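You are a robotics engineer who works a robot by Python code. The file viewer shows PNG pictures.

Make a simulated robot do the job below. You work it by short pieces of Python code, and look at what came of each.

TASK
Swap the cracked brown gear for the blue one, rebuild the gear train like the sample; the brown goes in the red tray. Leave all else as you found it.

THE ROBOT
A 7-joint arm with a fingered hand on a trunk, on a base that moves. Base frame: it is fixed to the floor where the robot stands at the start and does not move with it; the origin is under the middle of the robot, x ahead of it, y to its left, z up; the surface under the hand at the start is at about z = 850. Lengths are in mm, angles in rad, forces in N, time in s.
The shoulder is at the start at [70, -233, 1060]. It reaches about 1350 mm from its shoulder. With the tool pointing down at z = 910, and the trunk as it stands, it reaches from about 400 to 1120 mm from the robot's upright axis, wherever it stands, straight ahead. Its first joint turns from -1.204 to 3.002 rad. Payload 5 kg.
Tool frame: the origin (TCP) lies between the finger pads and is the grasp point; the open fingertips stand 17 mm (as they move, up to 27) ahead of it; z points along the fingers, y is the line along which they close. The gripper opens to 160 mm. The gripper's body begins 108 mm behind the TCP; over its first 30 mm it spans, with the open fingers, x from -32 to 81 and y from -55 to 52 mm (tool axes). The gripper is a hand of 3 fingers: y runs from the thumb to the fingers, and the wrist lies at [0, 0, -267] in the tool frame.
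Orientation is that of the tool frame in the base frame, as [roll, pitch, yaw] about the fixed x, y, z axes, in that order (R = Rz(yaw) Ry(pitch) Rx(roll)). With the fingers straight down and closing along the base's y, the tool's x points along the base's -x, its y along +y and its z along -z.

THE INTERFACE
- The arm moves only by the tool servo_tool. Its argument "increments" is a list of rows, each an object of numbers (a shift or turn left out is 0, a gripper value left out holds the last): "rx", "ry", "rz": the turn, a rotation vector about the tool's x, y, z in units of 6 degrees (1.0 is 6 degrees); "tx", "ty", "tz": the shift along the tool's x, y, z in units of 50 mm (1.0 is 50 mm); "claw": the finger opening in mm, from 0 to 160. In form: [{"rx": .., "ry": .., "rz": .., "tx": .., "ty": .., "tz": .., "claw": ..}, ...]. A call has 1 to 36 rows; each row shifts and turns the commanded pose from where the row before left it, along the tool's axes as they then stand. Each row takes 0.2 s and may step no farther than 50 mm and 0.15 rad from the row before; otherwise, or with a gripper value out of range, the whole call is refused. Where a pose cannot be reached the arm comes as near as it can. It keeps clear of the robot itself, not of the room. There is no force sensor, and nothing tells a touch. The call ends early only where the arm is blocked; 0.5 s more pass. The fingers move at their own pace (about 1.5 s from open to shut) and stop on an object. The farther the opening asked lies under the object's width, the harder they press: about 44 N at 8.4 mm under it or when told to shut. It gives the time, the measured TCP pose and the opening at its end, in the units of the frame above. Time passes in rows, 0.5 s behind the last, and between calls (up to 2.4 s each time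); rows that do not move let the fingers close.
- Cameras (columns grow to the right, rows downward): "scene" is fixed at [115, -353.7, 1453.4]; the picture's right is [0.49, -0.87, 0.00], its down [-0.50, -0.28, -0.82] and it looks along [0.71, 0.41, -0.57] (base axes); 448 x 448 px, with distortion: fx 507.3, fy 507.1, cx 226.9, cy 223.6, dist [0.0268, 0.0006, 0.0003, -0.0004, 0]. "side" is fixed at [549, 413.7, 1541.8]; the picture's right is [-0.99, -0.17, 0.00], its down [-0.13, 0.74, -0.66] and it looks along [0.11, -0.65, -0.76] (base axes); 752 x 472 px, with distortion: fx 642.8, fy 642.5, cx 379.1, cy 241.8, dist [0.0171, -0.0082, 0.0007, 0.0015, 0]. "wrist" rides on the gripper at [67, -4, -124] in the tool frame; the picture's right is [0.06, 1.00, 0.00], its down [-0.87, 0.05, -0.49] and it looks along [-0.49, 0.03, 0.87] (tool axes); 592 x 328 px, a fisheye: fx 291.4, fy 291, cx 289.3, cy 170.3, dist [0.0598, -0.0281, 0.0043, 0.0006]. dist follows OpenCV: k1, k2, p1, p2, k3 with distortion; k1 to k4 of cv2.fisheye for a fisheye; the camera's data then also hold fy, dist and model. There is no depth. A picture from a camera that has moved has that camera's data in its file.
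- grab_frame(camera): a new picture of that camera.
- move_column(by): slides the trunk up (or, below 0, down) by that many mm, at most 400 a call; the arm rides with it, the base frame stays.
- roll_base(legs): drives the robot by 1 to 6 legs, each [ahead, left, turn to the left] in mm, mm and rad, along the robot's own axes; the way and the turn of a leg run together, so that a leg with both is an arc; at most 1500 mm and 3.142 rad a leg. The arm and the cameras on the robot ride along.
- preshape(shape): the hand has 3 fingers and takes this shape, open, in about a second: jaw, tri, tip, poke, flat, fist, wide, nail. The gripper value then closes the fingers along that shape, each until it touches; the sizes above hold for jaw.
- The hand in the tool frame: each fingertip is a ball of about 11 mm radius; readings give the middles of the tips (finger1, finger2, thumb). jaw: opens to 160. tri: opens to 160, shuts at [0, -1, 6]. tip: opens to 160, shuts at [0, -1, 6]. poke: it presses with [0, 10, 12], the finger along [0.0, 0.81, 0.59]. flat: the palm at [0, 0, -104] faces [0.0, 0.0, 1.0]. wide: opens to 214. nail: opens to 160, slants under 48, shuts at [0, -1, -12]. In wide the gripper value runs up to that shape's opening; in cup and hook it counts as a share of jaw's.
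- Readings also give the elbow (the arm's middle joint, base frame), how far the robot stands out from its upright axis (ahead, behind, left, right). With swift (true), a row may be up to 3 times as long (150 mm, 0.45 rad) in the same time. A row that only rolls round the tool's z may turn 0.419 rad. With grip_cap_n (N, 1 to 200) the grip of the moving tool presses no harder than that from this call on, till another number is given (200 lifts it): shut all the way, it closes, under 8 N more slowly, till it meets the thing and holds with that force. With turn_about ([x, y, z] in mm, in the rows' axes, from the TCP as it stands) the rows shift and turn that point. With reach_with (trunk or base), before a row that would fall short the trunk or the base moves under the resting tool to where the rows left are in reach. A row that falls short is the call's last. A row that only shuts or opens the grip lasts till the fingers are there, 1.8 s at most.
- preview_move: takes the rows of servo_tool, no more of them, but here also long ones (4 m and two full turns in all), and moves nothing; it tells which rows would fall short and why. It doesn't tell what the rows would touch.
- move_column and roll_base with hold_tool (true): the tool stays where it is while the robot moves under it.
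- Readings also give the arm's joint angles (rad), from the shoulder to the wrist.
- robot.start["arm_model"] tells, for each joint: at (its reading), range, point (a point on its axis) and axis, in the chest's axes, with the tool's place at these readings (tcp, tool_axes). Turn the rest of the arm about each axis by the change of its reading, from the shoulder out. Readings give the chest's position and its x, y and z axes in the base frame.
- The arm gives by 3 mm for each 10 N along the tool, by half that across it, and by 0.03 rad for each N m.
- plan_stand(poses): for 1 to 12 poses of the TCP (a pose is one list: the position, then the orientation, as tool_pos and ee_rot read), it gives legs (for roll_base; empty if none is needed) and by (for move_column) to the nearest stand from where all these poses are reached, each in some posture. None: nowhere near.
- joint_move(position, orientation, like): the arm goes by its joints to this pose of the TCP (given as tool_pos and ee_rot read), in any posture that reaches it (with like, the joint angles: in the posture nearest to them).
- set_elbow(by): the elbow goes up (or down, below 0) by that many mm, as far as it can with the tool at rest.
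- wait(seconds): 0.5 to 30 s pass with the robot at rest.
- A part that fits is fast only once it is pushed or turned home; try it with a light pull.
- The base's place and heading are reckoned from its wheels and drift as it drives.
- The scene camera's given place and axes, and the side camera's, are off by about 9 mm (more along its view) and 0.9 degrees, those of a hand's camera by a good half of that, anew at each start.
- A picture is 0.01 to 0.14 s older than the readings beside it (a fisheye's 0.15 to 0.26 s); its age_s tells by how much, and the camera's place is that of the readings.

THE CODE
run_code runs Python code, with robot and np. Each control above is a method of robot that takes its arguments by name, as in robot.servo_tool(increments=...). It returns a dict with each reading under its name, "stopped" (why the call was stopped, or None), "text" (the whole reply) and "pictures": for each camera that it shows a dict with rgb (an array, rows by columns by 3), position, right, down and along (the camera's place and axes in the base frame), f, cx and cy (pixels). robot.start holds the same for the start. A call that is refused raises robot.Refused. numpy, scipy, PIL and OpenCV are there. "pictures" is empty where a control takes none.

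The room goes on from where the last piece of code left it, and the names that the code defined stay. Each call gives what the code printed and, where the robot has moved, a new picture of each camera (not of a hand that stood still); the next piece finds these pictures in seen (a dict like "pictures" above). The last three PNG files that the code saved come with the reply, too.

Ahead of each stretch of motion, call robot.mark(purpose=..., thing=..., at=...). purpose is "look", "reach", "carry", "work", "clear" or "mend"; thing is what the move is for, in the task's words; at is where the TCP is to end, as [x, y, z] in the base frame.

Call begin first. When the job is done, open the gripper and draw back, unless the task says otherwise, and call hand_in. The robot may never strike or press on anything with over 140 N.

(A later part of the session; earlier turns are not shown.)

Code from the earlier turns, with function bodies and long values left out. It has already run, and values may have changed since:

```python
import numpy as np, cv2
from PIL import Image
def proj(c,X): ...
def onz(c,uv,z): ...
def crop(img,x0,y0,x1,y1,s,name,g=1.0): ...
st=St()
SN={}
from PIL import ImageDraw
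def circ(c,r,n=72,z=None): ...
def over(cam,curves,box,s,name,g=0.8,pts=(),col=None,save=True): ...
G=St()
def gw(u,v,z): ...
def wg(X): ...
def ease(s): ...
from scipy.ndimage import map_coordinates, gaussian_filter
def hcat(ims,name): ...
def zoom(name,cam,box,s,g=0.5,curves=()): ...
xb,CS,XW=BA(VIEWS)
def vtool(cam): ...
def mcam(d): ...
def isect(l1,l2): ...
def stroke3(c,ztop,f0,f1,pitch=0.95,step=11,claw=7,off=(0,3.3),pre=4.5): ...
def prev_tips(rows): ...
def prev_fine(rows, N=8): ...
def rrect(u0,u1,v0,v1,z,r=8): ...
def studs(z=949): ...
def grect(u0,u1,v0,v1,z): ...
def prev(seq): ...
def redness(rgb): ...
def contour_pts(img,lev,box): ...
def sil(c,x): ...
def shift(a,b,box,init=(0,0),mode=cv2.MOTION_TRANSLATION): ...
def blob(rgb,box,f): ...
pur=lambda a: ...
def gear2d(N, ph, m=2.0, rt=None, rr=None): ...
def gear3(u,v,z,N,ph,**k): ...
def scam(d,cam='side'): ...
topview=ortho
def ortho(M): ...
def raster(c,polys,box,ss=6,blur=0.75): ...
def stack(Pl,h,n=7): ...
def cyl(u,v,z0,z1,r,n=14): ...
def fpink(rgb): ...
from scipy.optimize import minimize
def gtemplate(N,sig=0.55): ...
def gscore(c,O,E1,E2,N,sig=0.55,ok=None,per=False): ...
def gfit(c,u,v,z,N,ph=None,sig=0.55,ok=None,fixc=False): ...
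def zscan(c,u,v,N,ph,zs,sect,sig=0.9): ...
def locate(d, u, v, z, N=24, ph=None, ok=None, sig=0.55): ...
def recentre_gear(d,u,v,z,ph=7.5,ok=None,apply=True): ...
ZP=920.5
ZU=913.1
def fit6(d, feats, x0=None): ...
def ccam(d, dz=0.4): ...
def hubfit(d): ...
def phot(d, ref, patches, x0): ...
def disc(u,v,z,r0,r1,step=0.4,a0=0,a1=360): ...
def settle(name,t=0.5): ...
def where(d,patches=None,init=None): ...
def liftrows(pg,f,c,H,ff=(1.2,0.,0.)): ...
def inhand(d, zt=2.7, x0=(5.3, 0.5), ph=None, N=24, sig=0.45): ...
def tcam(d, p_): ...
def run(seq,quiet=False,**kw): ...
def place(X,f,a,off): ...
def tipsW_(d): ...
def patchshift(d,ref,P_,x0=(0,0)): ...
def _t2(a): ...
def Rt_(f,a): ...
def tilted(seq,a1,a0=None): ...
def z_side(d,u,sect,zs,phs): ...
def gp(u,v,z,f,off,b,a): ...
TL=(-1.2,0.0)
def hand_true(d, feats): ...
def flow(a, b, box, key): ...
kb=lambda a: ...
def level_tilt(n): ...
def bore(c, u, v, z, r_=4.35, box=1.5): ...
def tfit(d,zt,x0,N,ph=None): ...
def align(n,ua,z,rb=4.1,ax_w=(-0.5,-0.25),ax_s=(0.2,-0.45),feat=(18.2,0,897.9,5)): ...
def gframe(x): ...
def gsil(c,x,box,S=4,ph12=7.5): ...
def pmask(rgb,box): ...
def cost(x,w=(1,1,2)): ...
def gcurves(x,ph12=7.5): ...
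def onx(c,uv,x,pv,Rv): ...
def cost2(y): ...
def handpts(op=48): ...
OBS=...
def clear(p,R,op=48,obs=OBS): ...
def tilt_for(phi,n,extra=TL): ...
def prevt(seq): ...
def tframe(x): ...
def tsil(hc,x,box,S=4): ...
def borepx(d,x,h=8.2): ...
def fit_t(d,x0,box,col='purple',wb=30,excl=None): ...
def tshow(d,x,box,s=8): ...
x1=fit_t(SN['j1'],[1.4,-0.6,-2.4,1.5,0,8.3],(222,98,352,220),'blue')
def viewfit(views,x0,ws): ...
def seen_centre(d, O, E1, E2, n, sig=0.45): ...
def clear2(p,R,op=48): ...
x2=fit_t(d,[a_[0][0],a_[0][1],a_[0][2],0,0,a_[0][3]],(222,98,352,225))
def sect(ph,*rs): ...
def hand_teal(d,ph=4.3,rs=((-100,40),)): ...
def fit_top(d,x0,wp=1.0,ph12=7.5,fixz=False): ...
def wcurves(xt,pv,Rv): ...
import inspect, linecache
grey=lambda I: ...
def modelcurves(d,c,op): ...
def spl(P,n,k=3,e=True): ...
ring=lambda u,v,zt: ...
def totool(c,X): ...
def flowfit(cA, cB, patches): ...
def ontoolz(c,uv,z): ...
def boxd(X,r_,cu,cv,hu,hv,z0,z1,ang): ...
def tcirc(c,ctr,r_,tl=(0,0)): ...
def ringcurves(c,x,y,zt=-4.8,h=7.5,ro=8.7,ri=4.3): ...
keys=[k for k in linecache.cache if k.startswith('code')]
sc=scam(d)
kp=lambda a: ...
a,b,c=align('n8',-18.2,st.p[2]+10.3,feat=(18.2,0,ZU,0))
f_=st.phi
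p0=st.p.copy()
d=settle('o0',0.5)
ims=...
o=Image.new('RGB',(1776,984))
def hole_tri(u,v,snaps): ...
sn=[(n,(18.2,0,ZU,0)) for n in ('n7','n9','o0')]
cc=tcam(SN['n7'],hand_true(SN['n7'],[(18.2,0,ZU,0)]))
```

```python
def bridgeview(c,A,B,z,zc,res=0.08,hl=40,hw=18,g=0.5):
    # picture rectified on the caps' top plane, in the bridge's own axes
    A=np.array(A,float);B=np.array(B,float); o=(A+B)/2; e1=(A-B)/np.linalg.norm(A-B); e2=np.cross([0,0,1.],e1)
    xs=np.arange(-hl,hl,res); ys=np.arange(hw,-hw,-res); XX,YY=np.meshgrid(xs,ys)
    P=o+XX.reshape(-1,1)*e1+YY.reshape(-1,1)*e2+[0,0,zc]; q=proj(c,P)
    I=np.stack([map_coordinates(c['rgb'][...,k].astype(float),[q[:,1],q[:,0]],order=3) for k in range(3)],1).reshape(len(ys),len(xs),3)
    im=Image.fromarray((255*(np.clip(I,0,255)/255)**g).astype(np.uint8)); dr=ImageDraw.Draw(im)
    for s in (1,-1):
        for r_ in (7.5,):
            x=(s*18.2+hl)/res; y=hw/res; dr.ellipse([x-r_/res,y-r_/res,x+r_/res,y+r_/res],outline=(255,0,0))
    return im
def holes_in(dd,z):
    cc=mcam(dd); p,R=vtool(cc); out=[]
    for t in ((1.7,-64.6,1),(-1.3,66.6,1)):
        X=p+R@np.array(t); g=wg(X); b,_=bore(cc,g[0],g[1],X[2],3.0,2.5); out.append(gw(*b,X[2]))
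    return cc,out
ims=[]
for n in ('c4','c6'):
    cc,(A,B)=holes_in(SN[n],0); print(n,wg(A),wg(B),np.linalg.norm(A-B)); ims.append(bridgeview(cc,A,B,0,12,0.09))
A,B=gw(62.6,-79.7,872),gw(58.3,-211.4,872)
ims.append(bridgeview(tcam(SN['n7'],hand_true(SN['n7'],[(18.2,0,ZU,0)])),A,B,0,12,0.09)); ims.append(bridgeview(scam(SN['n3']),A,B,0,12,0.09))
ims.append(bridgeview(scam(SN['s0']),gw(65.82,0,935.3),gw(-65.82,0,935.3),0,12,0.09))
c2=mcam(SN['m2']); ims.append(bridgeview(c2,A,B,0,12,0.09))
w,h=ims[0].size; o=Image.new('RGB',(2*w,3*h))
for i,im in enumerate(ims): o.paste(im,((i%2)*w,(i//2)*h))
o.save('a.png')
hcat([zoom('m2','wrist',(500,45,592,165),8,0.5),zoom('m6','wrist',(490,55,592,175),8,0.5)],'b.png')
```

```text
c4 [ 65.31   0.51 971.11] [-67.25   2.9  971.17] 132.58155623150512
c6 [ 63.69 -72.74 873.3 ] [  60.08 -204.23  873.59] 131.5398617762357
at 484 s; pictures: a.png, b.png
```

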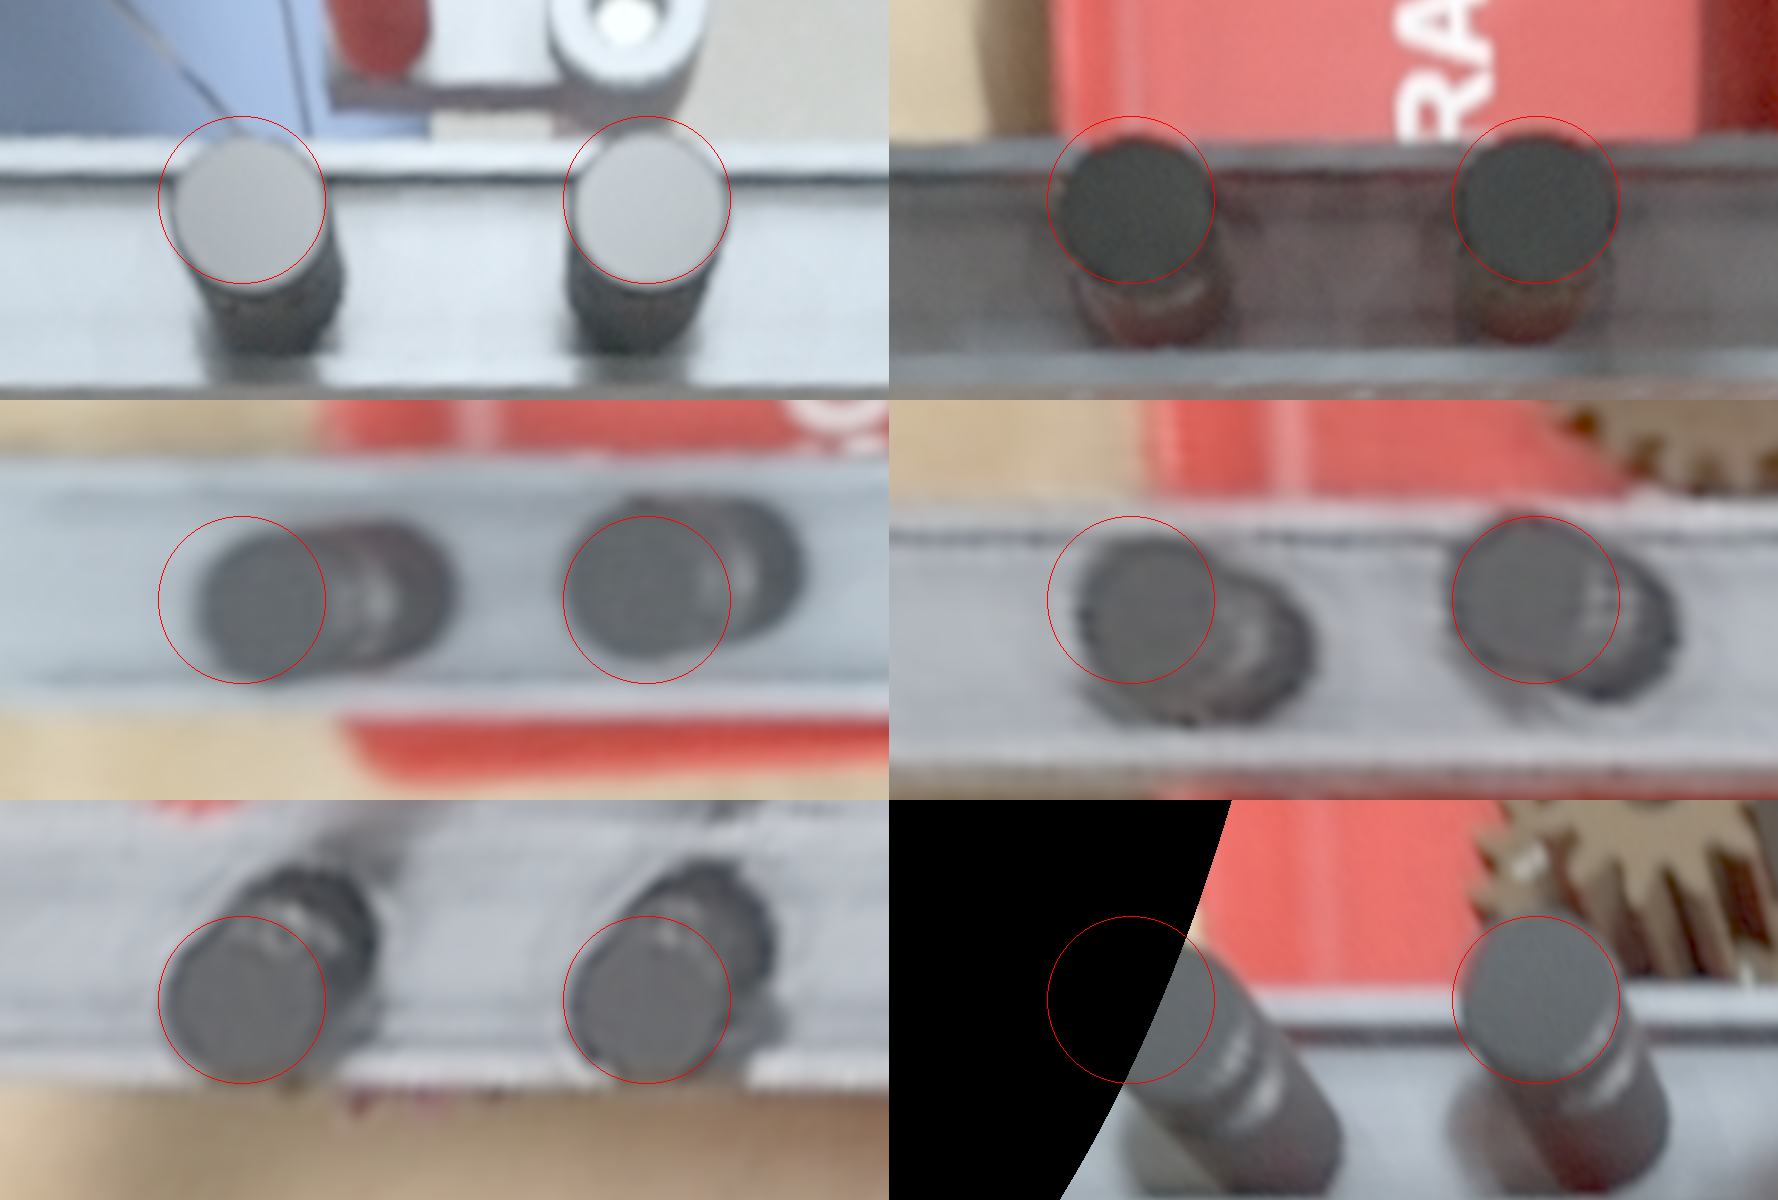

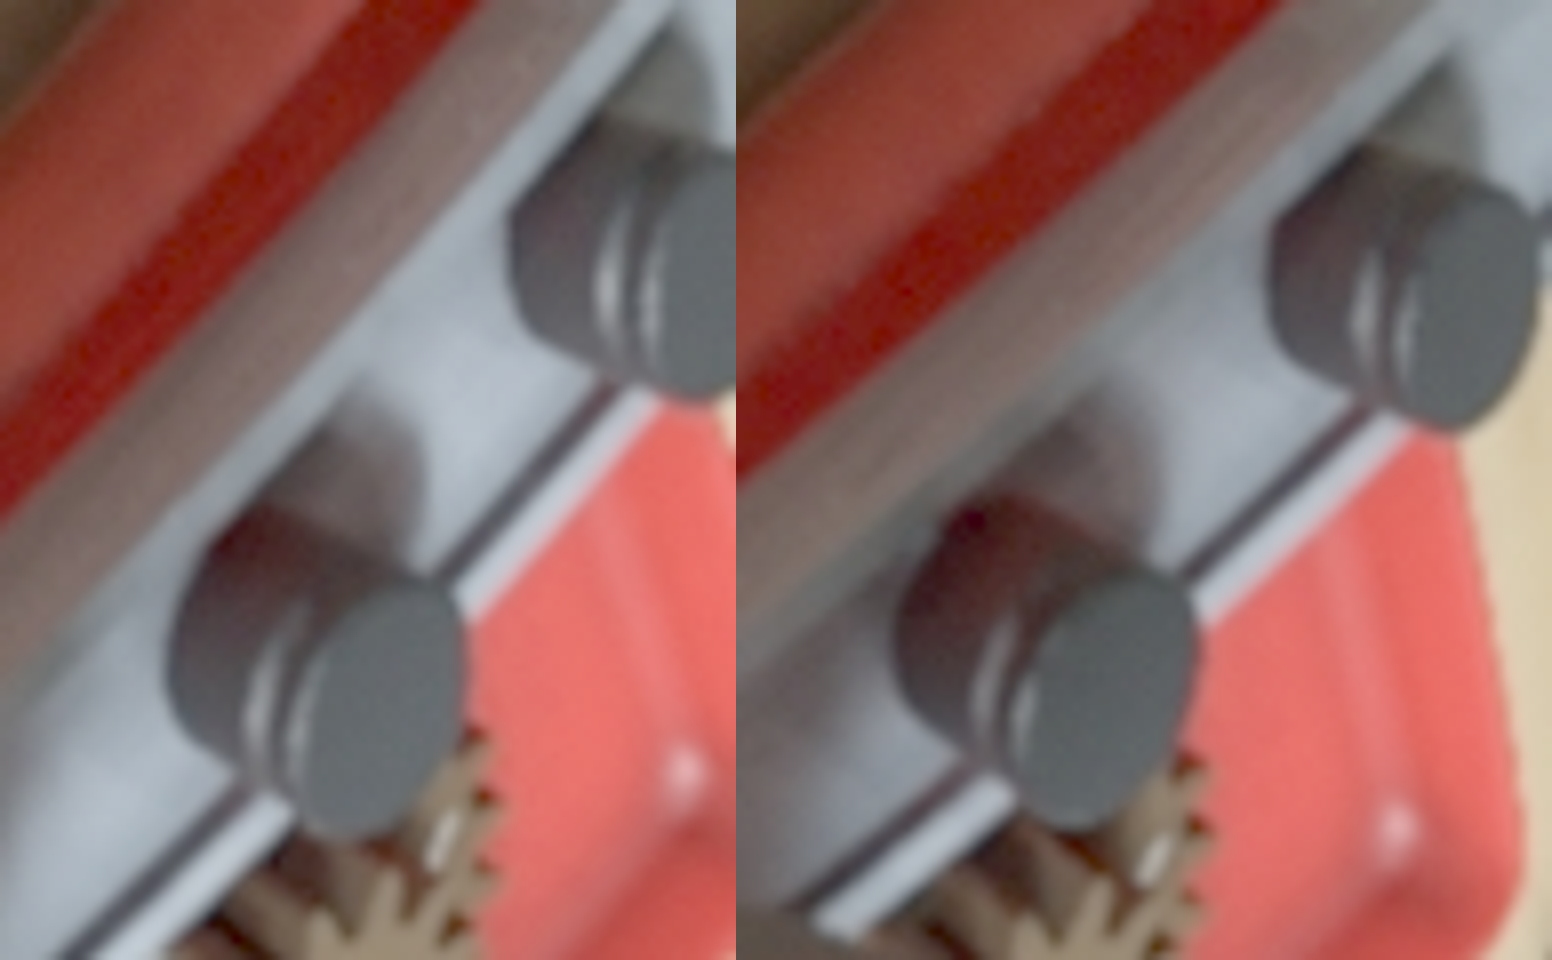

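```python
from scipy.spatial import ConvexHull
def cylsil(c,X,r_,h):
    P=np.concatenate([proj(c,circ(X,r_,48)),proj(c,circ(X+[0,0,h],r_,48))]); H=ConvexHull(P); V=P[H.vertices]; V=np.vstack([V,V[:1]])
    L=np.r_[0,np.cumsum(np.linalg.norm(np.diff(V,axis=0),axis=1))]; s=np.linspace(0,L[-1],81)[:-1]
    Q=np.stack([np.interp(s,L,V[:,0]),np.interp(s,L,V[:,1])],1); T=np.roll(Q,-1,0)-np.roll(Q,1,0); N=np.stack([T[:,1],-T[:,0]],1); N/=np.linalg.norm(N,axis=1,keepdims=True)
    if ((Q-Q.mean(0))*N).sum()<0: N=-N
    return Q,N
def capfit(c,u,v,z,r_=7.0,h=12.0,free=False):
    I_=gaussian_filter(c['rgb'].astype(float).sum(2),0.4)
    def sc_(x):
        Q,N=cylsil(c,gw(x[0],x[1],z),x[2] if free else r_,x[3] if free else h); a=Q+0.8*N; b=Q-0.8*N
        g=map_coordinates(I_,[a[:,1],a[:,0]],order=3)-map_coordinates(I_,[b[:,1],b[:,0]],order=3); return -np.mean(np.sign(g)*np.sqrt(np.abs(g)))
    x0=np.array(min((sc_([u+a,v+b,r_,h]),u+a,v+b) for a in np.arange(-3,3.1,1) for b in np.arange(-3,3.1,1))[1:]+((r_,h) if free else ()))
    o_=minimize(sc_,x0,method='Nelder-Mead',options=dict(initial_simplex=np.vstack([x0,x0+0.4*np.eye(len(x0))]),xatol=.01)); return np.round(o_.x,2),round(float(-o_.fun),1)
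def capoffs(c,A,B,z,free=False):
    A=bore(c,*A,z,3.0,2)[0]; B=bore(c,*B,z,3.0,2)[0]; o=(A+B)/2; e=(A-B)/np.linalg.norm(A-B); out=[]
    for s in (1,-1):
        h=o+s*18.2*e; x,sc_=capfit(c,*h,z,free=free); out.append((np.round(x[:2]-h,2),x[2:],sc_))
    return A,B,round(float(np.linalg.norm(A-B)),1),out
for n in ('n3','m0','n6'):
    print('side',n,capoffs(scam(SN[n]),(62.6,-79.7),(58.3,-211.4),872))
for n in ('n7','n8','n9','o0'):
    cc=tcam(SN[n],hand_true(SN[n],[(18.2,0,ZU,0)])); print(n,capoffs(cc,(62.6,-79.7),(58.3,-211.4),872))
print(capoffs(cc,(62.6,-79.7),(58.3,-211.4),872,True))
cc=mcam(SN['c6']); print('c6',capoffs(cc,(63.7,-72.7),(60.1,-204.2),873.4,True))
for n in ('c8','d0'): print(n,capoffs(scam(SN[n]),(63,-73),(60,-204.5),872))
```

```text
side n3 (array([ 62.61, -79.72]), array([  58.22, -211.56]), 131.9, [(array([-1.14, -1.53]), array([], dtype=float64), 13.2), (array([1.38, 1.4 ]), array([], dtype=float64), 12.4)])
side m0 (array([ 62.82, -79.92]), array([  58.22, -211.63]), 131.8, [(array([-1.22, -1.36]), array([], dtype=float64), 11.6), (array([1.27, 1.48]), array([], dtype=float64), 11.0)])
side n6 (array([ 62.61, -79.74]), array([  58.21, -211.57]), 131.9, [(array([-1.12, -1.5 ]), array([], dtype=float64), 13.1), (array([1.35, 1.4 ]), array([], dtype=float64), 12.4)])
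n7 (array([ 62.47, -79.79]), array([  58.4 , -211.18]), 131.5, [(array([-1.56, -1.28]), array([], dtype=float64), 11.3), (array([1. , 1.8]), array([], dtype=float64), 11.9)])
n8 (array([ 62.54, -80.17]), array([  58.48, -212.21]), 132.1, [(array([-1.68, -1.19]), array([], dtype=float64), 11.1), (array([0.87, 1.77]), array([], dtype=float64), 12.0)])
n9 (array([ 62.75, -80.11]), array([  58.82, -212.3 ]), 132.2, [(array([-1.45, -1.17]), array([], dtype=float64), 11.5), (array([1.01, 1.64]), array([], dtype=float64), 12.6)])
o0 (array([ 62.47, -80.01]), array([  58.24, -211.66]), 131.7, [(array([-1.56, -1.25]), array([], dtype=float64), 11.8), (array([1.03, 1.67]), array([], dtype=float64), 12.7)])
(array([ 62.47, -80.01]), array([  58.24, -211.66]), 131.7, [(array([-1.47, -2.37]), array([ 7.53, 10.09]), 12.4), (array([1.15, 0.71]), array([ 7.29, 10.57]), 13.1)])
c6 (array([ 63.74, -72.79]), array([  59.98, -204.34]), 131.6, [(array([0.76, 0.1 ]), array([ 7.14, 12.21]), 5.9), (array([1.33, 0.75]), array([ 6.87, 13.04]), 6.3)])
c8 (array([ 64.28, -73.53]), array([  57.43, -205.41]), 132.1, [(array([-1.34, -1.45]), array([], dtype=float64), 9.6), (array([1.03, 1.6 ]), array([], dtype=float64), 9.5)])
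d0 (array([ 64.3 , -73.66]), array([  57.34, -205.16]), 131.7, [(array([-1.31, -1.58]), array([], dtype=float64), 13.5), (array([1.21, 1.43]), array([], dtype=float64), 12.6)])
at 484 s; pictures: none, as the robot has not moved
```

```python
ims=[]
for n in ('c3','c5','c6','c7'):
    cc,(A,B)=holes_in(SN[n],0); gA,gB=wg(A),wg(B); print(n,np.round(gA,1),np.round(gB,1),capoffs(cc,gA[:2],gB[:2],(A[2]+B[2])/2)[3]); ims.append(bridgeview(cc,A,B,0,12,0.09,g=0.45))
w,h=ims[0].size; o=Image.new('RGB',(2*w,2*h))
for i,im in enumerate(ims): o.paste(im,((i%2)*w,(i//2)*h))
o.save('a.png')
hcat([zoom(n,'wrist',(100,90,480,230),5,0.5) for n in ('c7',)],'b.png')
hcat([zoom(n,'side',(140,265,250,365),6,0.6) for n in ('c7','c8','n3')],'c.png')
```

```text
c3 [ 64.7  -6.  945.4] [-67.6  -4.  945. ] [(array([0.25, 0.82]), array([], dtype=float64), 6.6), (array([1.98, 1.31]), array([], dtype=float64), 5.6)]
c5 [ 62.8 -71.9 881.6] [  60.3 -204.6  882.6] [(array([1.73, 0.82]), array([], dtype=float64), 5.2), (array([1.74, 1.33]), array([], dtype=float64), 5.9)]
c6 [ 63.7 -72.7 873.3] [  60.1 -204.2  873.6] [(array([0.53, 0.22]), array([], dtype=float64), 5.7), (array([0.8, 0.5]), array([], dtype=float64), 6.2)]
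c7 [ 64.3 -72.5 872.2] [  60.4 -203.9  873.1] [(array([0.49, 0.03]), array([], dtype=float64), 6.0), (array([0.9 , 0.77]), array([], dtype=float64), 6.3)]
at 484 s; pictures: a.png, b.png, c.png
```

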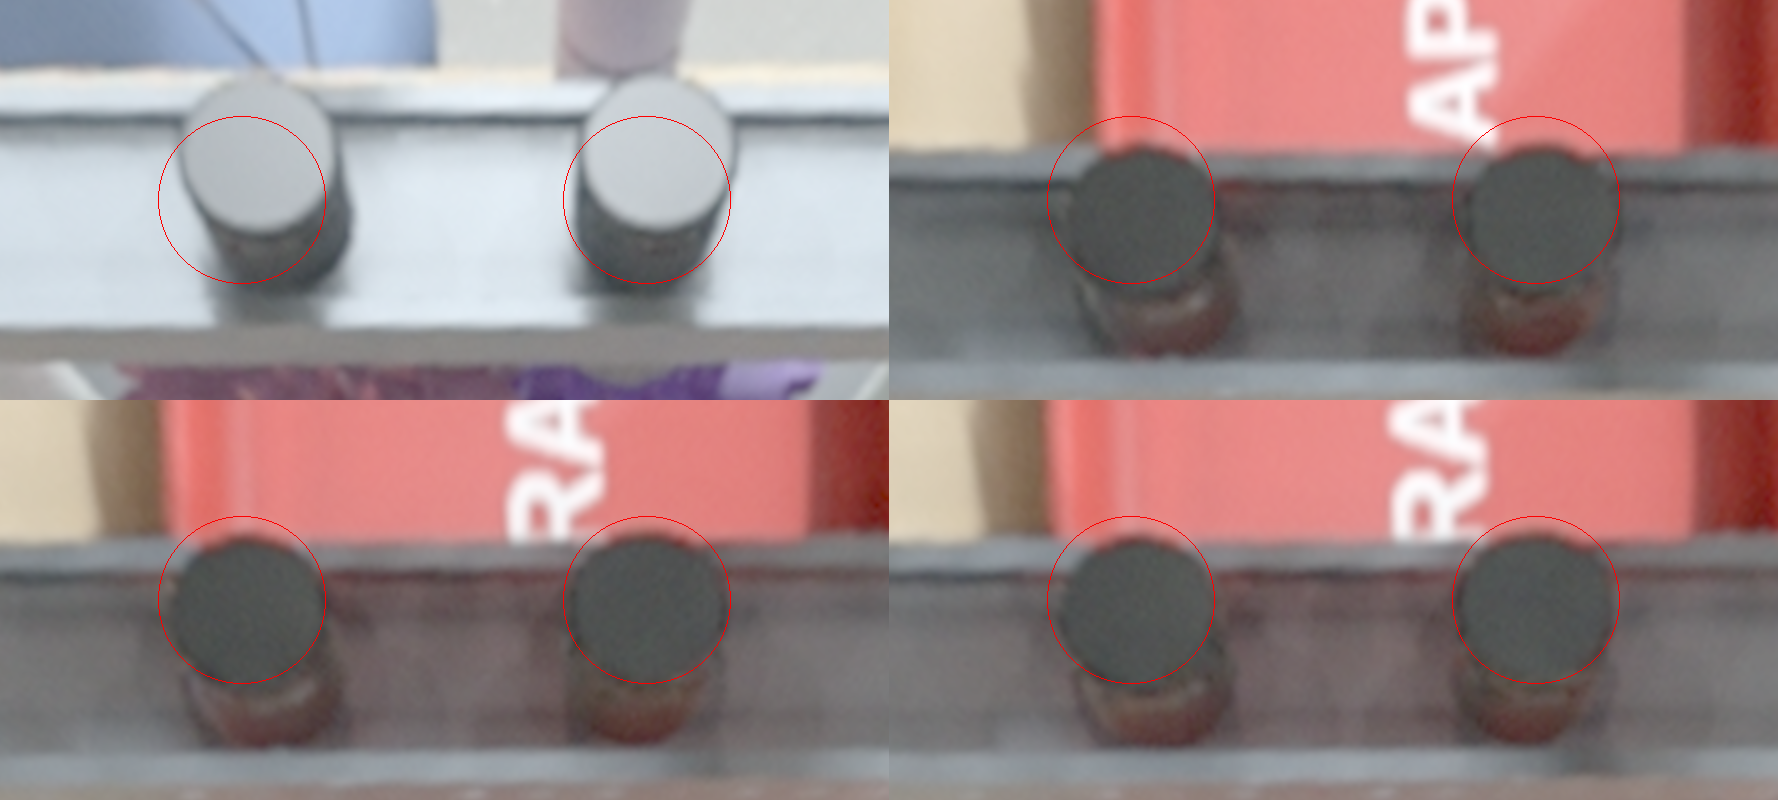

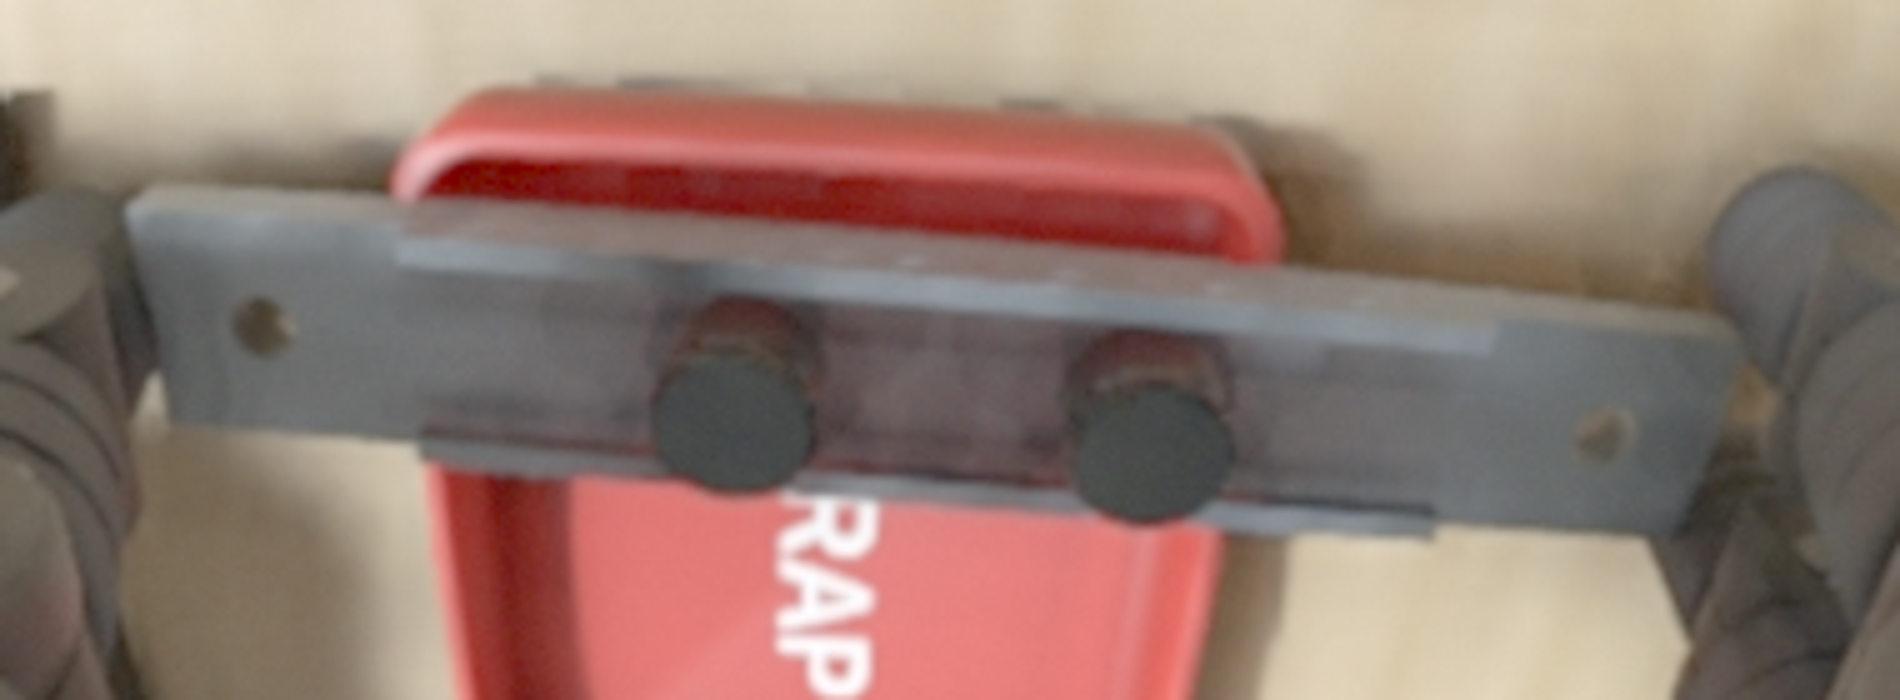

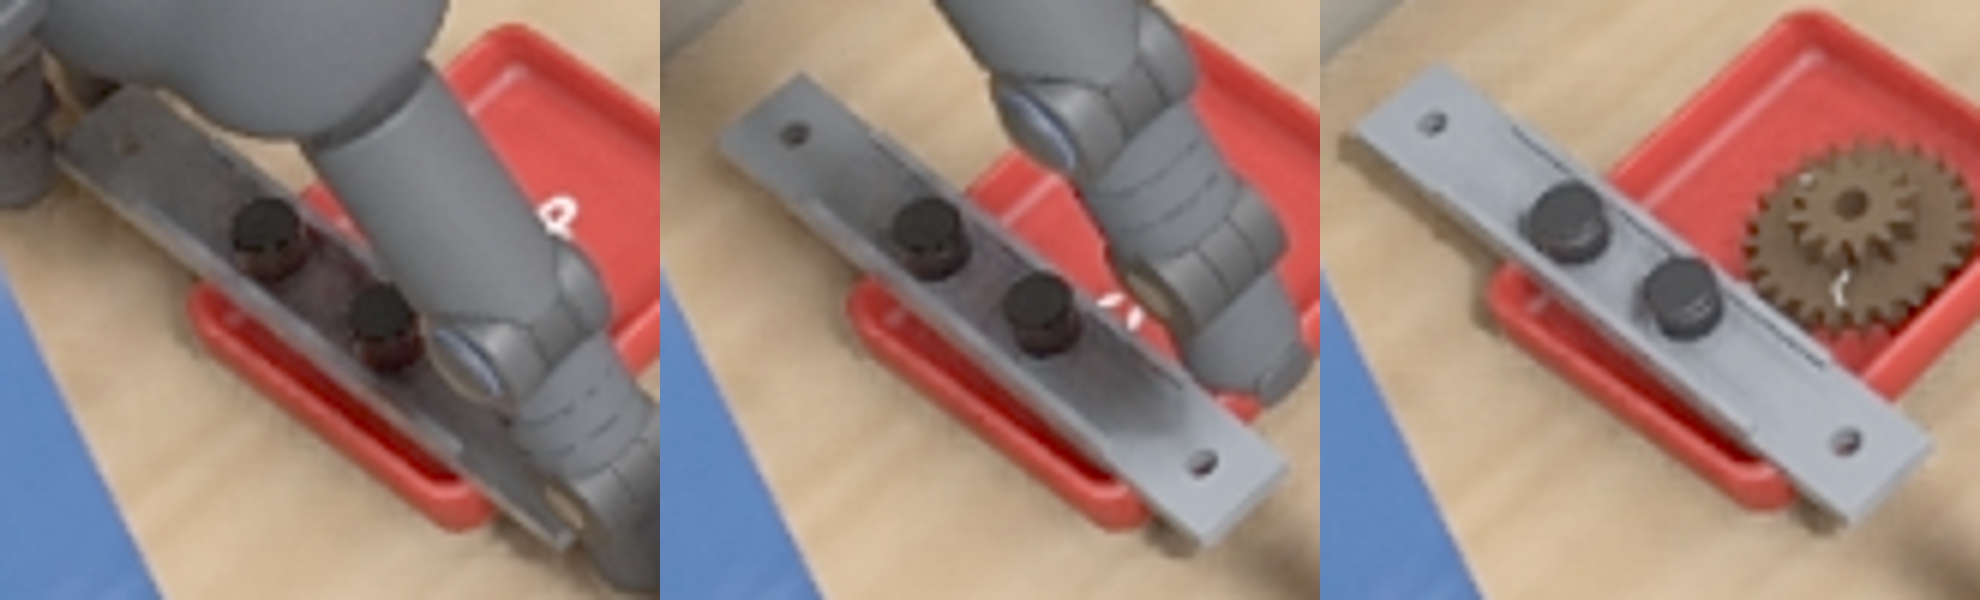

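```python
HA,HB=np.array([62.55,-79.85]),np.array([58.3,-211.6]); eB=(HA-HB)/np.linalg.norm(HA-HB); oB=(HA+HB)/2
H1,H2=oB+18.2*eB,oB-18.2*eB; C1=H1+[-1.35,-1.35]; C2=H2+[1.2,1.55]; ZC=884.0
FN_=382.2; CO=24; yn=CO/2+11.2-7.0
pC1=place(gw(*C1,ZC),FN_,TL,[15,yn-7-2.5,-2.8])-np.array([-0.9,0,0.2])
pH=pC1+[0,0,9]; p0=st.p.copy(); f0=st.phi
P=[p0,p0+[0,0,30],p0+[0,0,55]-2*G.u-2*G.v,gw(-15,-25,985),gw(40,-85,965),pH+[0,0,35],pH]
Q=spl(P,14); seq=[]; cl=[47,47,47,47,47,47,43,38,33,28,24,24,24,24]
for i,q in enumerate(Q): seq.append((q,f0+(FN_-f0)*ease((i-4)/8),cl[i]))
for k in ('bridgeend','bcorner','cap','rib','tray'): OBS.pop(k,None)
OBS['cap1']=(*C1,7,ZC); OBS['cap2']=(*C2,7,ZC); OBS['pink']=(-18.2,0,26.3,920.5); OBS['knob']=(-8.3,35.3,6,974)
for row in seq+[(pC1,FN_,24)]:
    o=clear2(row[0],Rt_(row[1],TL),row[2]+1); o.pop('_i'); k=sorted(o,key=o.get)[:3]
    print(np.round(wg(row[0]),1),round(row[1]),[(a,float(round(o[a],1))) for a in k])
```

```text
[-17.1   1.7 928.3] 443 [('knob', 3.5), ('pink', 6.9), ('spacer1', 11.1)]
[-17.3   1.3 941.6] 443 [('knob', 3.7), ('crankarm', 15.0), ('axle1', 15.3)]
[-17.7  -0.1 957.4] 443 [('knob', 4.2), ('crankarm', 18.7), ('axle1', 24.1)]
[-17.6  -7.3 973.5] 443 [('knob', 9.5), ('crankarm', 29.4), ('axle2', 33.4)]
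[-11.  -23.9 979.9] 443 [('knob', 16.4), ('axle2', 35.4), ('crankarm', 35.9)]
[  0.8 -40.6 978.1] 438 [('knob', 15.6), ('crankarm', 33.9), ('crank', 35.9)]
[ 13.7 -56.4 973.1] 431 [('knob', 25.4), ('crank', 32.9), ('crankarm', 34.4)]
[ 26.  -71.7 965.6] 422 [('axle1', 32.9), ('crank', 40.8), ('studA', 41.1)]
[ 36.6 -86.  955.4] 413 [('studA', 33.2), ('axle1', 39.6), ('pillarA', 42.2)]
[ 44.5 -98.4 942.6] 403 [('studA', 37.1), ('pillarA', 40.8), ('stack1', 51.8)]
[  49.4 -107.3  927.9] 395 [('cap1', 42.4), ('studA', 43.6), ('pillarA', 45.4)]
[  51.9 -112.3  913.1] 387 [('cap1', 27.6), ('cap2', 33.9), ('pillarA', 48.7)]
[  52.9 -114.4  900. ] 382 [('cap1', 14.8), ('cap2', 21.8), ('table', 49.0)]
[  53.1 -114.8  889.9] 382 [('cap1', 5.2), ('cap2', 13.2), ('table', 38.8)]
[  53.1 -114.8  880.9] 382 [('cap1', 2.2), ('cap2', 7.3), ('table', 29.8)]
at 484 s; pictures: none, as the robot has not moved
```

```python
robot.mark(purpose='mend',thing='black axle cap that slid off its hole in the bridge',at=[float(x) for x in pC1])
r=run(seq)
d=settle('o1')
c=mcam(d); print(vtool(c)[0]-st.p)
x1=capfit(c,*C1,872); x2=capfit(c,*C2,872); print(x1,x2,totool(c,gw(*x1[0],ZC)),totool(c,gw(*x2[0],ZC)))
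print(bore(c,*HB,872,3.0,2.5),bore(c,*HA,872,3.0,2.5))
over(c,[circ(gw(*x1[0],ZC),7),circ(gw(*x2[0],ZC),7),circ(gw(*HA,872),3),circ(gw(*HB,872),3)],(170,10,470,260),5,'a.png',0.6)
sc=scam(d); print('pink',gfit(sc,-18.2,0,ZP,24,11),gfit(sc,-18.2,0,ZP+8.2,12,18.4))
hcat([zoom(n,'side',(255,275,365,385),8,0.7) for n in ('s0','o1')],'b.png')
```

```text
Traceback (most recent call last):
  File "code236", line 2, in <module>
    r=run(seq)
  File "code118", line 12, in run
    out=robot.servo_tool(increments=mkrows(poses),**kw)
Refused: row 8 steps farther than a row can; nothing moved
at 484 s; pictures: scene, wrist, side
```

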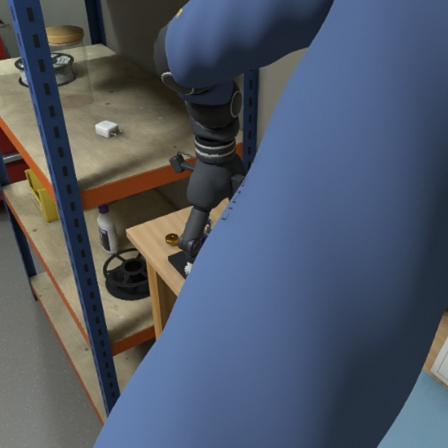

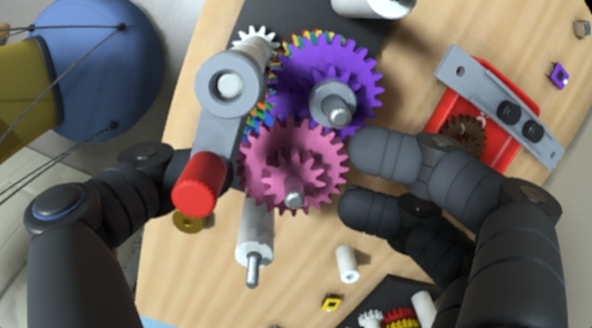

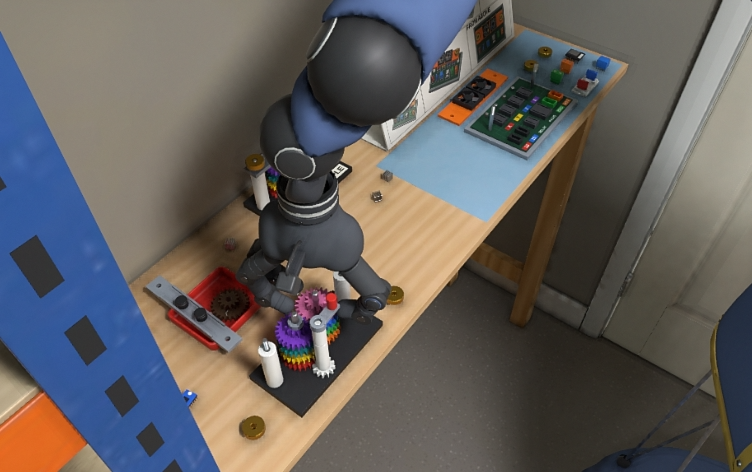

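```python
Q=spl(P,15); seq=[]; cl=[47,47,47,47,47,47,43,38,33,28,24,24,24,24,24]
for i,q in enumerate(Q): seq.append((q,f0+(FN_-f0)*ease((i-4)/9.5),cl[i]))
print(max(abs(np.diff([s[1] for s in seq]))),min(min(v for k,v in clear2(row[0],Rt_(row[1],TL),row[2]+1).items() if k!='_i') for row in seq))
r=run(seq)
d=settle('o1')
c=mcam(d); print(vtool(c)[0]-st.p)
x1=capfit(c,*C1,872); x2=capfit(c,*C2,872); print(x1,x2,totool(c,gw(*x1[0],ZC)),totool(c,gw(*x2[0],ZC)))
print(bore(c,*HB,872,3.0,2.5),bore(c,*HA,872,3.0,2.5))
over(c,[circ(gw(*x1[0],ZC),7),circ(gw(*x2[0],ZC),7),circ(gw(*HA,872),3),circ(gw(*HB,872),3)],(170,10,470,260),5,'a.png',0.6)
sc=scam(d); print('pink',gfit(sc,-18.2,0,ZP,24,11),gfit(sc,-18.2,0,ZP+8.2,12,18.4))
hcat([zoom(n,'side',(255,275,365,385),8,0.7) for n in ('s0','o1')],'b.png')
```

```text
7.954266207758792 3.4906205011701843
t 487.0 stop None pos [833.4, 11.6, 888.8] d [-1.94 -1.2  -1.1 ] rot err(deg) [-0.02 -0.19  0.02] w 23.3
   tips [[14.9, 22.2, -12.1], [-15.6, 22.0, -11.8], [0.3, -23.3, -13.0]] q [2.229, 0.143, -2.25, 1.532, -1.051, 0.651, -2.192]
t 487.5 stop None pos [833.9, 11.7, 888.4] d [-1.44 -1.1  -1.5 ] rot err(deg) [-0.02 -0.19  0.02] w 23.3
   tips [[14.9, 22.2, -12.1], [-15.6, 22.0, -11.8], [0.3, -23.3, -13.0]] q [2.229, 0.143, -2.25, 1.531, -1.051, 0.651, -2.194]
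[-0.54  1.23 -0.23]
(array([  62.  , -126.66]), 2.7) (array([  61.21, -161.71]), 4.5) [[14.48  4.28  5.8 ]] [[36.88 31.24  6.45]]
(array([  58.46, -210.86]), np.float64(5.9)) (array([ 66.9 , -83.02]), np.float64(1.3))
pink (array([-18.21,  -0.17,  10.93]), np.float64(0.468)) (array([-18.49,   0.2 ,  17.11]), np.float64(0.419))
at 487 s; pictures: scene, wrist, side, a.png, b.png
```

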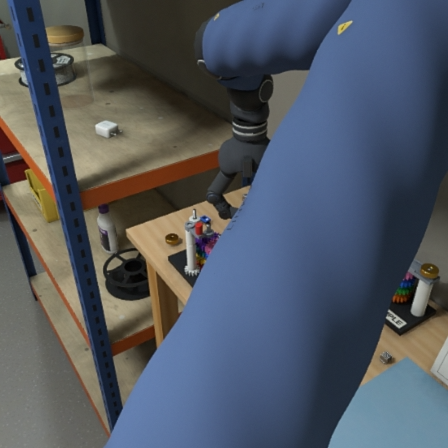

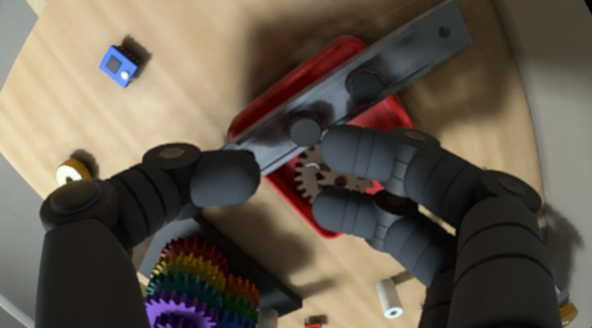

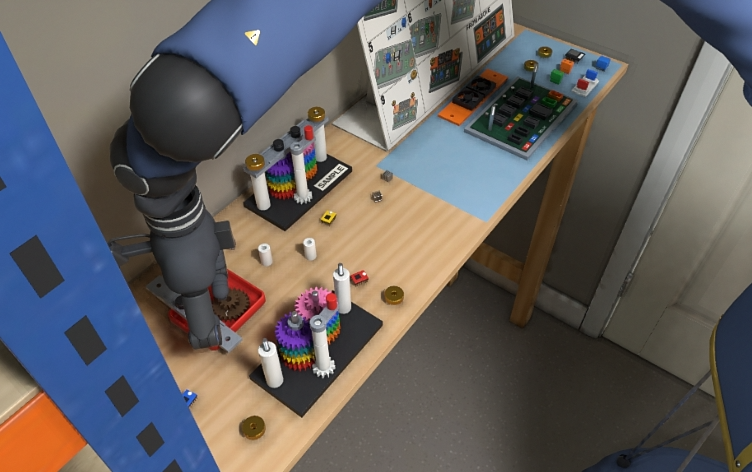

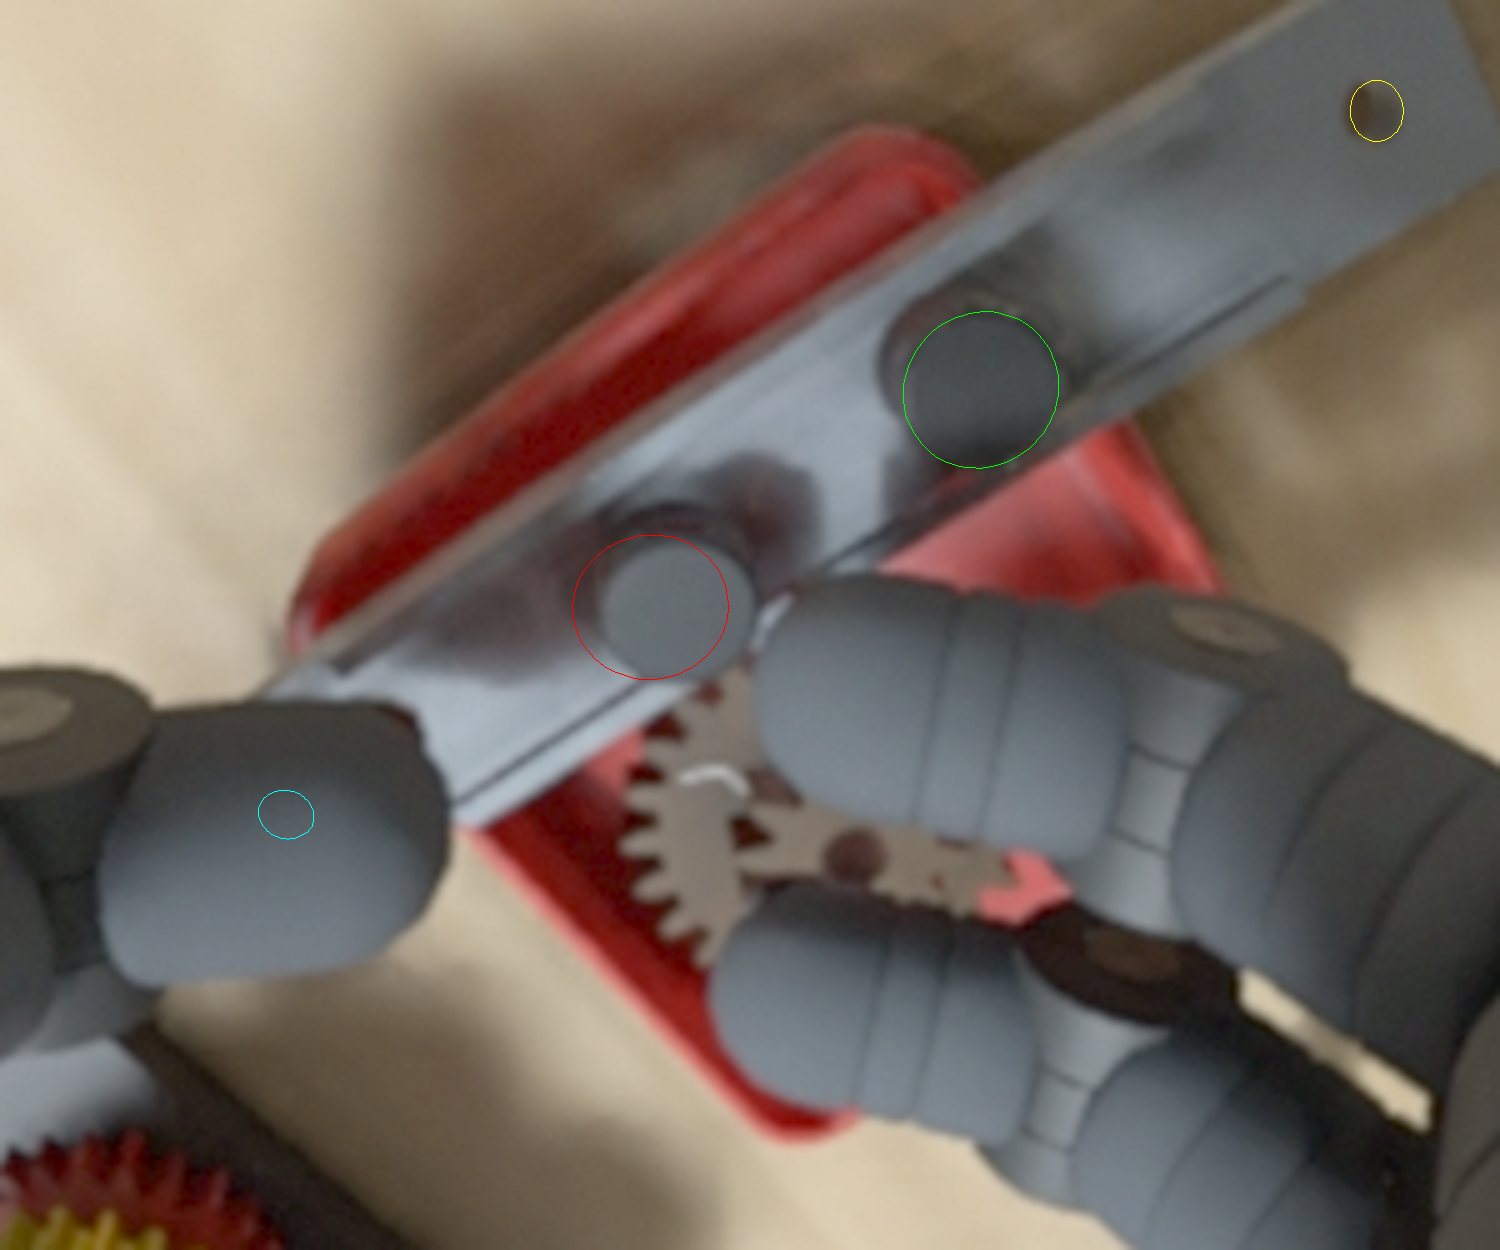

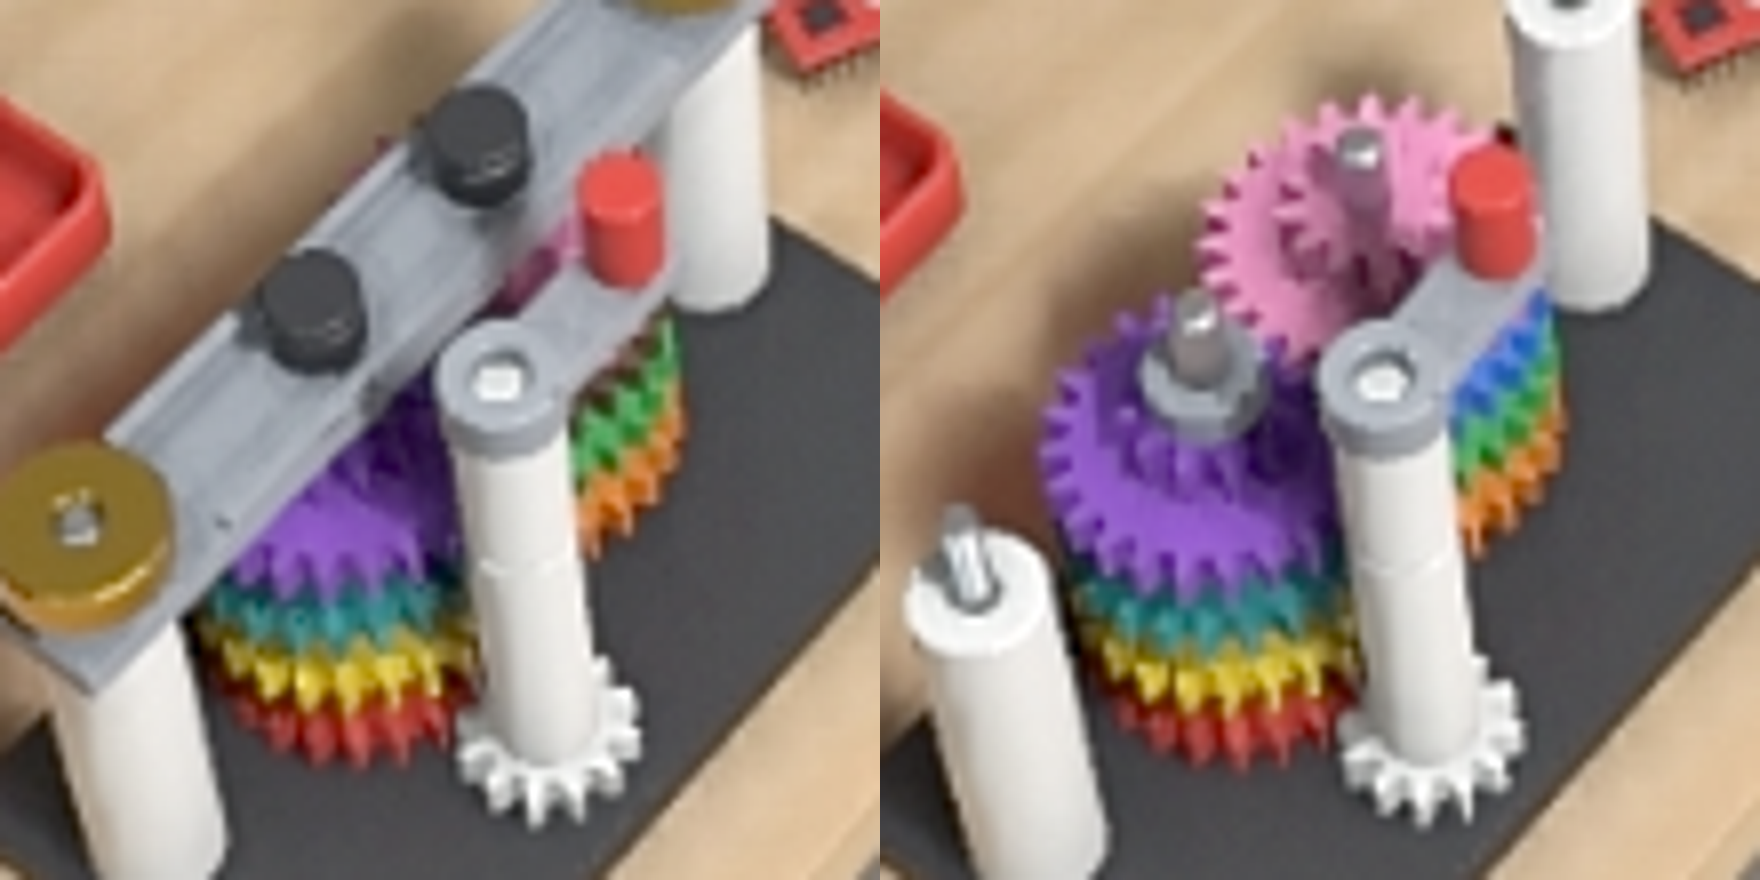

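```python
def topfit(c,u,v,z,r_=6.9,box=2.0,w=0.5):
    I_=gaussian_filter(c['rgb'].astype(float),(0.5,0.5,0)); an=np.radians(np.arange(0,360,5)); e=np.outer(np.cos(an),G.u)+np.outer(np.sin(an),G.v)
    def sc_(x):
        o_=gw(x[0],x[1],z); q1=proj(c,o_+e*(r_+w)); q0=proj(c,o_+e*(r_-w))
        g=np.stack([map_coordinates(I_[...,k],[q1[:,1],q1[:,0]],order=3)-map_coordinates(I_[...,k],[q0[:,1],q0[:,0]],order=3) for k in range(3)],1)
        return -np.mean(np.sqrt(np.linalg.norm(g,axis=1)))
    x0=min((sc_([u+a,v+b]),u+a,v+b) for a in np.arange(-box,box+.1,.5) for b in np.arange(-box,box+.1,.5))[1:]
    o_=minimize(sc_,x0,method='Nelder-Mead',options=dict(initial_simplex=np.array(x0)+np.array([[0,0],[.3,0],[0,.3]]),xatol=.005)); return np.round(o_.x,2),round(float(-o_.fun),2)
t1=topfit(c,*C1,ZC); t2=topfit(c,*C2,ZC); hb=bore(c,*HB,872,3.0,2.5)[0]
print(t1,t2,hb,'vs',C1,C2,HB); print(totool(c,gw(*t1[0],ZC)),totool(c,gw(*t2[0],ZC)))
hcat([topview(c,*C1,14,ZC,0.04,0.5,[circ(gw(*t1[0],ZC),6.9)]),topview(c,*C2,14,ZC,0.04,0.5,[circ(gw(*t2[0],ZC),6.9)])],'a.png')
```

```text
(array([  59.83, -128.26]), 6.32) (array([  58.56, -160.03]), 3.73) [  58.46 -210.86] vs [  59.66 -128.88] [  61.04 -162.37] [  58.3 -211.6]
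[[13.89  6.91  5.85]] [[33.78 31.71  6.45]]
at 487 s; pictures: a.png
```

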